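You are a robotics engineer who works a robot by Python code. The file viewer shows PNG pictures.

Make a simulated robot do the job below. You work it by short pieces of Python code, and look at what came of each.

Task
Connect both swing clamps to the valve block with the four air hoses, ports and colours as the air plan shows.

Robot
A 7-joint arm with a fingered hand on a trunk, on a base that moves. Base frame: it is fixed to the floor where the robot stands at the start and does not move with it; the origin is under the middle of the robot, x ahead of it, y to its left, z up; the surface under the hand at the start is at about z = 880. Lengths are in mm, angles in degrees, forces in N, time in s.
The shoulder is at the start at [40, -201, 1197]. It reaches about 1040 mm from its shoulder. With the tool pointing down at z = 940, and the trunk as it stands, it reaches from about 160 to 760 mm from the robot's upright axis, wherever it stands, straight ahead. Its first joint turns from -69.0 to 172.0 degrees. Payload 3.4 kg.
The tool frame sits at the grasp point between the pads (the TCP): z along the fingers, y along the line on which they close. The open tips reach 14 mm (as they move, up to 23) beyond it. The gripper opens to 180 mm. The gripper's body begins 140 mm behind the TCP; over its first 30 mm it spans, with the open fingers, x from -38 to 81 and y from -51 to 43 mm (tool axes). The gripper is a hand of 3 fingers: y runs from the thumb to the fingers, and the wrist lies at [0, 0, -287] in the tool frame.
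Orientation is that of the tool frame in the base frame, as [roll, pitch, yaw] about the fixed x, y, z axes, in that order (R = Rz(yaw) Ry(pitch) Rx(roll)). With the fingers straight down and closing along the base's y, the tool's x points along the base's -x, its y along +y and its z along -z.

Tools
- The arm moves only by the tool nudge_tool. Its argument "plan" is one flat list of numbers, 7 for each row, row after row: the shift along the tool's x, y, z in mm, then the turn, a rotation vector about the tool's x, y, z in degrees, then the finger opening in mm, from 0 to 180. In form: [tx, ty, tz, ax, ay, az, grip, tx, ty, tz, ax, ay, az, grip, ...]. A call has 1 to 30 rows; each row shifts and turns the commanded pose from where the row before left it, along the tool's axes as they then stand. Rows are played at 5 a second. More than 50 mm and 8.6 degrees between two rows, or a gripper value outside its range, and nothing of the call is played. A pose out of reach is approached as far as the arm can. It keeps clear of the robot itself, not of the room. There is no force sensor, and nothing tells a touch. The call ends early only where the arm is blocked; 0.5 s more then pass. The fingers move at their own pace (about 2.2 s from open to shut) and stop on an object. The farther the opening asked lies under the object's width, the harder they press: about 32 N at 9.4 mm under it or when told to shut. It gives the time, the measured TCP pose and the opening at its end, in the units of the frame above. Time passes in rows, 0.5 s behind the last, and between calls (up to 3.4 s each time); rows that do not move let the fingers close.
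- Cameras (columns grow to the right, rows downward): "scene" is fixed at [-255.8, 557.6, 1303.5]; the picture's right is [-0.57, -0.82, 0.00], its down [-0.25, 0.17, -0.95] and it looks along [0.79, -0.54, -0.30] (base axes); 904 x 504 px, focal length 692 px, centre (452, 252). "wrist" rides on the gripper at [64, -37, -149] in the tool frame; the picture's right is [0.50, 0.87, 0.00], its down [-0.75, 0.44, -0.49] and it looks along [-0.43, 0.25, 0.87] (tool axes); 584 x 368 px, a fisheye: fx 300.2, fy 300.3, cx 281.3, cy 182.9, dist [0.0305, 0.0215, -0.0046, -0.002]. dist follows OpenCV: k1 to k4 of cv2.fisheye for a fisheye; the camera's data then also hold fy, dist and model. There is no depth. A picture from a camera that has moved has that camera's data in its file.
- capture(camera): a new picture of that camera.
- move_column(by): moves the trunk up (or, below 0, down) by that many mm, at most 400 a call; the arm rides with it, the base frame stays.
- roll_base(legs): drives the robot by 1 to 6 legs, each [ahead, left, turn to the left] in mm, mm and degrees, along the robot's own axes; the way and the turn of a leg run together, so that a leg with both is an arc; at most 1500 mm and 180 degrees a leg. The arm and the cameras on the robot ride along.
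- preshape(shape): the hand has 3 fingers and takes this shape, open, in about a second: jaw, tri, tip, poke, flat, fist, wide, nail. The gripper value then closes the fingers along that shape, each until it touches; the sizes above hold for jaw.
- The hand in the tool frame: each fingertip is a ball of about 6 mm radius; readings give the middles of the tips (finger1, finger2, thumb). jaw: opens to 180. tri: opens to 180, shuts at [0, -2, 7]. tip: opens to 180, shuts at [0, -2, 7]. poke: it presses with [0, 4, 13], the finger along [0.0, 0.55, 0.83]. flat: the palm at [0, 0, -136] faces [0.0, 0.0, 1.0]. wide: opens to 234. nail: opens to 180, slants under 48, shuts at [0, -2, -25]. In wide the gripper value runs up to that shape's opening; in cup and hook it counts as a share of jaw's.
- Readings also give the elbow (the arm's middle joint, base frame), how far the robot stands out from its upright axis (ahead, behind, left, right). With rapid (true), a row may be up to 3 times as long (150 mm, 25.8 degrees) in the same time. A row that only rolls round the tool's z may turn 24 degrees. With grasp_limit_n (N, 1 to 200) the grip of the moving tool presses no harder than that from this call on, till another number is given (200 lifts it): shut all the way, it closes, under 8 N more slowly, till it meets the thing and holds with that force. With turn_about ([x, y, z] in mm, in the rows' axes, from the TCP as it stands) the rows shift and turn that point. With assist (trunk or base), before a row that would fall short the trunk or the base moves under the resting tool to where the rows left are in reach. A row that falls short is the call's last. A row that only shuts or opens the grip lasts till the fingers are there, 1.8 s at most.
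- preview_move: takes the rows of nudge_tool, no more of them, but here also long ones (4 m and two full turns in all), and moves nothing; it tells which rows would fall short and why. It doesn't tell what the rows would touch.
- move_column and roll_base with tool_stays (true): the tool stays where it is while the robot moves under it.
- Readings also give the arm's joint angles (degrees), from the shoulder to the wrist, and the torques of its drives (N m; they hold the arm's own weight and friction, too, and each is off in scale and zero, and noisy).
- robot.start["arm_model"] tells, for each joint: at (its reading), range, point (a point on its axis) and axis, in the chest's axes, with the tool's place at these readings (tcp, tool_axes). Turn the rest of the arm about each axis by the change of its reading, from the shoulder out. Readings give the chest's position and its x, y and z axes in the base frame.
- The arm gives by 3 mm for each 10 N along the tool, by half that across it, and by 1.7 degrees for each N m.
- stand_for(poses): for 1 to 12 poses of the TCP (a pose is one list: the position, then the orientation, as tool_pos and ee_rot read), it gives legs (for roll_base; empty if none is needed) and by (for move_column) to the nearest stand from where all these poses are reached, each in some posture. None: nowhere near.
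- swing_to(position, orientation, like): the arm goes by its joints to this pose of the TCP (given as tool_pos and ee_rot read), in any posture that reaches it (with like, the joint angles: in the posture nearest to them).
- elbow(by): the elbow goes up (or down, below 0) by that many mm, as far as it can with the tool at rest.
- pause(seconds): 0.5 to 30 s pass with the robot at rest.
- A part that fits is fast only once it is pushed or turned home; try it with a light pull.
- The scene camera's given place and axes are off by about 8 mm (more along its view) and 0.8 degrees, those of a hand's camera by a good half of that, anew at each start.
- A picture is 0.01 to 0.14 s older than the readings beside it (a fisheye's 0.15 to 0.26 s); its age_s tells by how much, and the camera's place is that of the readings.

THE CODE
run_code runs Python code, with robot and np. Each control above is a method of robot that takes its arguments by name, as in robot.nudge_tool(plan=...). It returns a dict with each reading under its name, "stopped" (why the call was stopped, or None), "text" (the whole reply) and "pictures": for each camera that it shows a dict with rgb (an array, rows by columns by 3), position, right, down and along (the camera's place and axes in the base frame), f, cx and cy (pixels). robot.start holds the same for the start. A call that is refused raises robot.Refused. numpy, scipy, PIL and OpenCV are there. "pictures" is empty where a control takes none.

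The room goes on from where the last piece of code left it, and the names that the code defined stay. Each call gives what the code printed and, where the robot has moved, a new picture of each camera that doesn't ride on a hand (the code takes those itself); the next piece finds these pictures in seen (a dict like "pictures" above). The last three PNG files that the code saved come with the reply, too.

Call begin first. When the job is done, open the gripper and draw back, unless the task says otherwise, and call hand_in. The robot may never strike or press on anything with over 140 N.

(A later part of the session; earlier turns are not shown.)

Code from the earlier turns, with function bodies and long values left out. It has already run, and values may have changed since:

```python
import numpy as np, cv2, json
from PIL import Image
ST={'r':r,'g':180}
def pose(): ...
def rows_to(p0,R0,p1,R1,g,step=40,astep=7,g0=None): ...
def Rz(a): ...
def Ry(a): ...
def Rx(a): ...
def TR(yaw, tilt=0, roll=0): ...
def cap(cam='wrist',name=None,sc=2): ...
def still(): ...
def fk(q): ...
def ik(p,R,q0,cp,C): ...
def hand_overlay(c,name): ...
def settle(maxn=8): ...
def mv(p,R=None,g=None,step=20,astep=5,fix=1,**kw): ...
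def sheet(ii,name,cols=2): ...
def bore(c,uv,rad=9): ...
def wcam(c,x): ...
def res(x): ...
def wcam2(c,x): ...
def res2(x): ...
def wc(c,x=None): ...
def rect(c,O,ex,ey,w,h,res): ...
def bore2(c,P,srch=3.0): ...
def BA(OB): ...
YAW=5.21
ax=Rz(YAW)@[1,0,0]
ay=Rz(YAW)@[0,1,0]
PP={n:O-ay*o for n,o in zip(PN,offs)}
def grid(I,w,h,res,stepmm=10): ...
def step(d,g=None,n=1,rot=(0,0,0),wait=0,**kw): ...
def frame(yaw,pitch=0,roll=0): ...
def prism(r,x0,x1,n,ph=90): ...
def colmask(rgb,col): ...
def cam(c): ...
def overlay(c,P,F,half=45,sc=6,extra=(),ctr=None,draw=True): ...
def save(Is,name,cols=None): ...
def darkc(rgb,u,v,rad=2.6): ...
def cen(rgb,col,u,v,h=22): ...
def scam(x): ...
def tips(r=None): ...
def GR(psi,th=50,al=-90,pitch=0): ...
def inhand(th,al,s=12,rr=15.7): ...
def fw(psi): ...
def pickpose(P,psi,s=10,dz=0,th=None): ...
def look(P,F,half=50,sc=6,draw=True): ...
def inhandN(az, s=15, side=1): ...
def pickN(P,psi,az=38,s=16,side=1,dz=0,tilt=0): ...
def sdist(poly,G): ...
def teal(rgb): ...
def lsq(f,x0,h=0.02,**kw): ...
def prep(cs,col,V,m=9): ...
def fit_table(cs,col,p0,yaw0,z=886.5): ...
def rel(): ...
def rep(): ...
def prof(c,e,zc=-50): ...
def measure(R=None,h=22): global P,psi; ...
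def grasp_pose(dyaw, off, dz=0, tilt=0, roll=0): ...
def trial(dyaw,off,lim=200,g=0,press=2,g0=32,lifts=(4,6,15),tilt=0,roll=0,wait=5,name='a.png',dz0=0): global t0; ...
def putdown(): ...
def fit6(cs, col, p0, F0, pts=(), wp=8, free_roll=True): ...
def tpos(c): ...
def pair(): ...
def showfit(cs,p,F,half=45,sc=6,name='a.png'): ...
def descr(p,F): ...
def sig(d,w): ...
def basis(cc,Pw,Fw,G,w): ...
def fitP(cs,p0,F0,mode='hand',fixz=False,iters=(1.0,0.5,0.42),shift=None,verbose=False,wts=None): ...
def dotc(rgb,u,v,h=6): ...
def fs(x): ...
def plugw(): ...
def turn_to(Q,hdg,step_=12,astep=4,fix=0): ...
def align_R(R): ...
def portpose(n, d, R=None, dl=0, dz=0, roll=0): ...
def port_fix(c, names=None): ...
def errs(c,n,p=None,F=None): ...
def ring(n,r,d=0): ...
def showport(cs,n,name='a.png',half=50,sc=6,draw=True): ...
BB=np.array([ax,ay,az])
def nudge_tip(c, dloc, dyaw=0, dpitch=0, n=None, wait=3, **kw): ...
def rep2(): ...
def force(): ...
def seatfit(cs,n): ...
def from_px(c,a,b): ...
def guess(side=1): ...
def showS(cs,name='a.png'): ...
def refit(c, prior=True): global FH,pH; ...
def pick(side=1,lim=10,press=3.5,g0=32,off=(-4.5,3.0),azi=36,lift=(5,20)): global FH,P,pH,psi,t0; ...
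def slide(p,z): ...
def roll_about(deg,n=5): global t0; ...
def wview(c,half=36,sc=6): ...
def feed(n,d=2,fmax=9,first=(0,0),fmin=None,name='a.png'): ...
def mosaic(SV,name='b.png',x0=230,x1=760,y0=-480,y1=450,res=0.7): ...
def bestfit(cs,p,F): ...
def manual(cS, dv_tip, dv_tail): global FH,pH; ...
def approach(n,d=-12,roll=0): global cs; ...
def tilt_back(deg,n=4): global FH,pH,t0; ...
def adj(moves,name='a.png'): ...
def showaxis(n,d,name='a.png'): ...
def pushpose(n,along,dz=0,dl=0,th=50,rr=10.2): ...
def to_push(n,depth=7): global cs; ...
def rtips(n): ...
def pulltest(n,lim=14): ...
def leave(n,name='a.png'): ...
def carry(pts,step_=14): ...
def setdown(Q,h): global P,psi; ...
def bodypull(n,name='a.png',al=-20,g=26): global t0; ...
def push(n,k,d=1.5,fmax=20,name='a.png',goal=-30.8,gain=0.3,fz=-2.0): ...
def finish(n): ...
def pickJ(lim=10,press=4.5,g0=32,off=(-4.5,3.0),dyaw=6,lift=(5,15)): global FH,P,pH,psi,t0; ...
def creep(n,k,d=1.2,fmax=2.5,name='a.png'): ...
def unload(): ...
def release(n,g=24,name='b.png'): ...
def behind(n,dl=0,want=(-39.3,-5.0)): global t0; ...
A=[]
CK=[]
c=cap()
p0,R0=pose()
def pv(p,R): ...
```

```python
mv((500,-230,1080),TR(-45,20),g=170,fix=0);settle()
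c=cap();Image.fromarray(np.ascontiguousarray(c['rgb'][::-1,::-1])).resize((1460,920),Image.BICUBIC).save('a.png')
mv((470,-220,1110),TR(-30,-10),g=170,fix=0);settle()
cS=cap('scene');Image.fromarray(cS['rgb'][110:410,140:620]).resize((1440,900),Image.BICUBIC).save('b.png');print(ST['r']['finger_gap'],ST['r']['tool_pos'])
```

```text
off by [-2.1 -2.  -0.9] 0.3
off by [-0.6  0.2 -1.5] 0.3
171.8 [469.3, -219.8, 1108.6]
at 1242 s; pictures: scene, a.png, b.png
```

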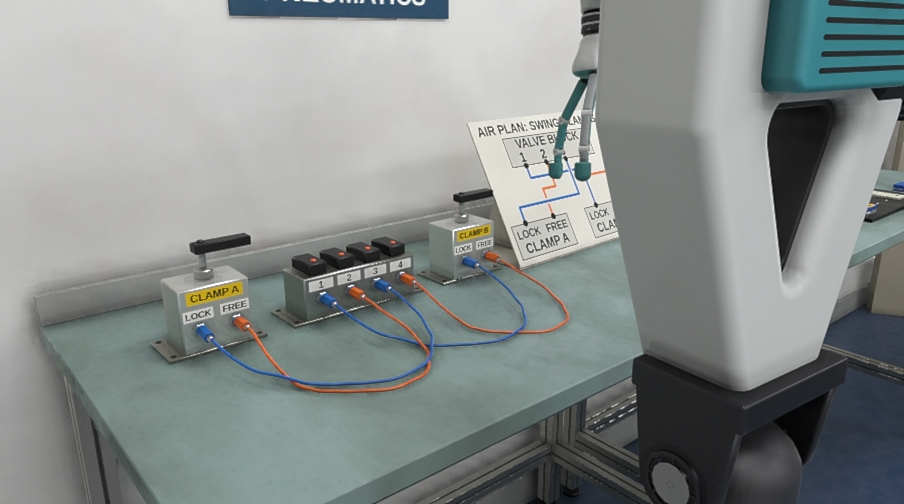

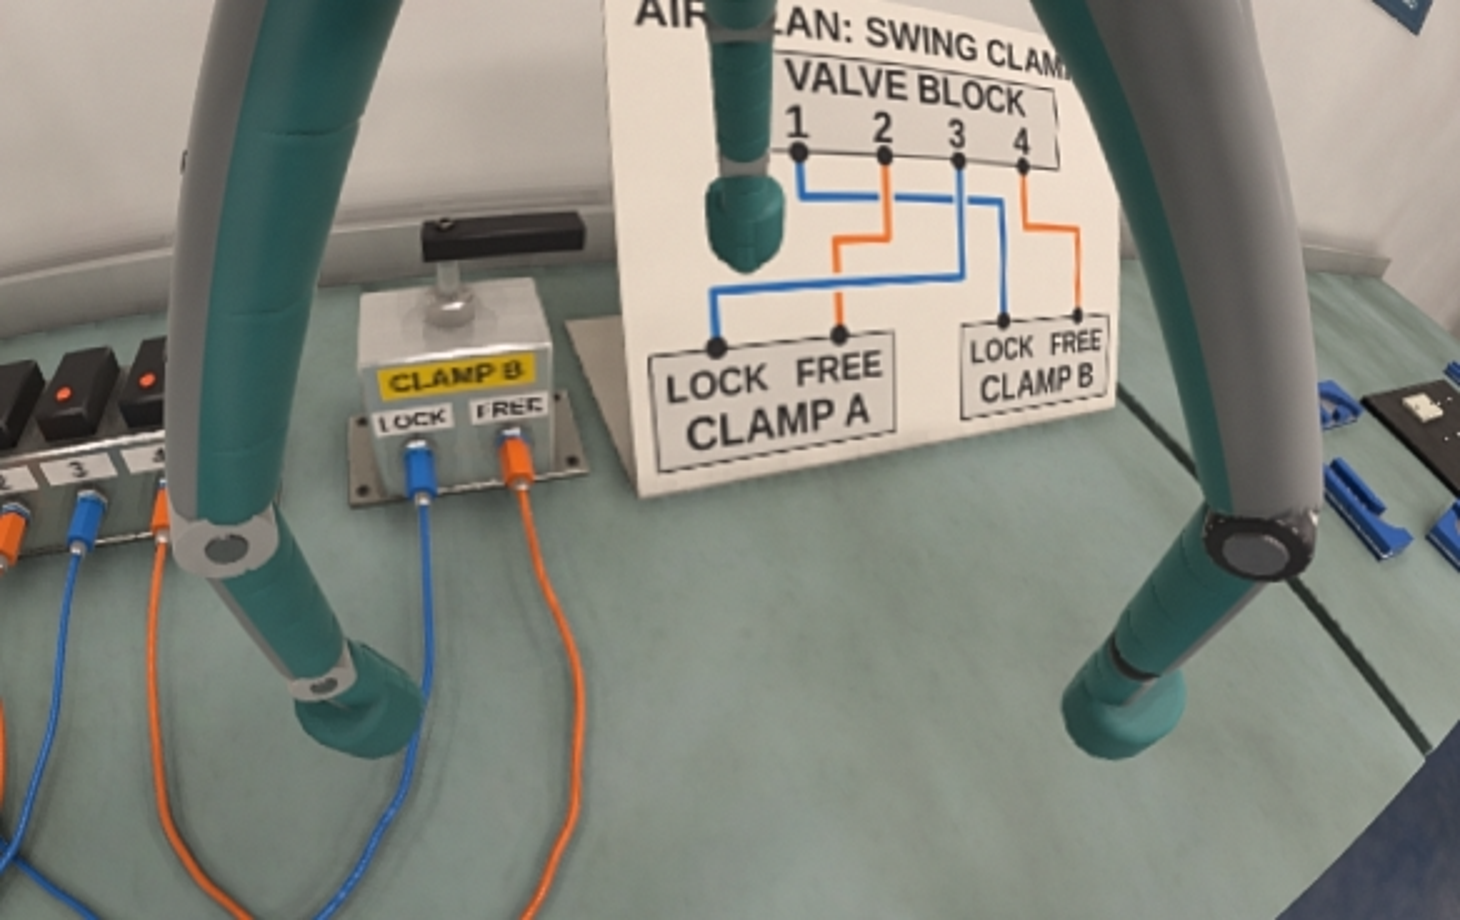

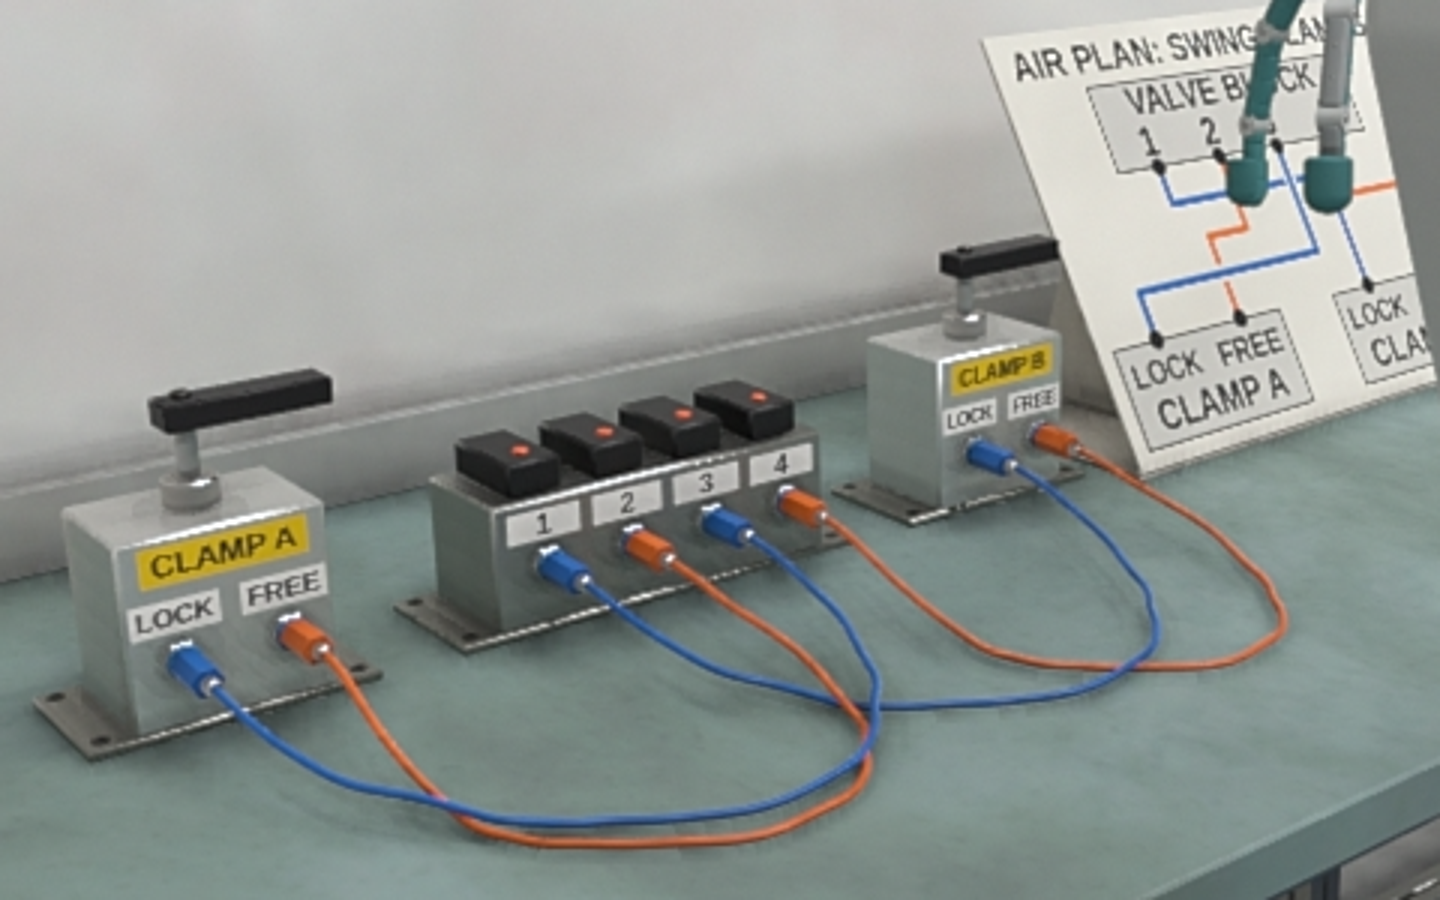

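Request:
hand_in()

```text
Handed in.
```

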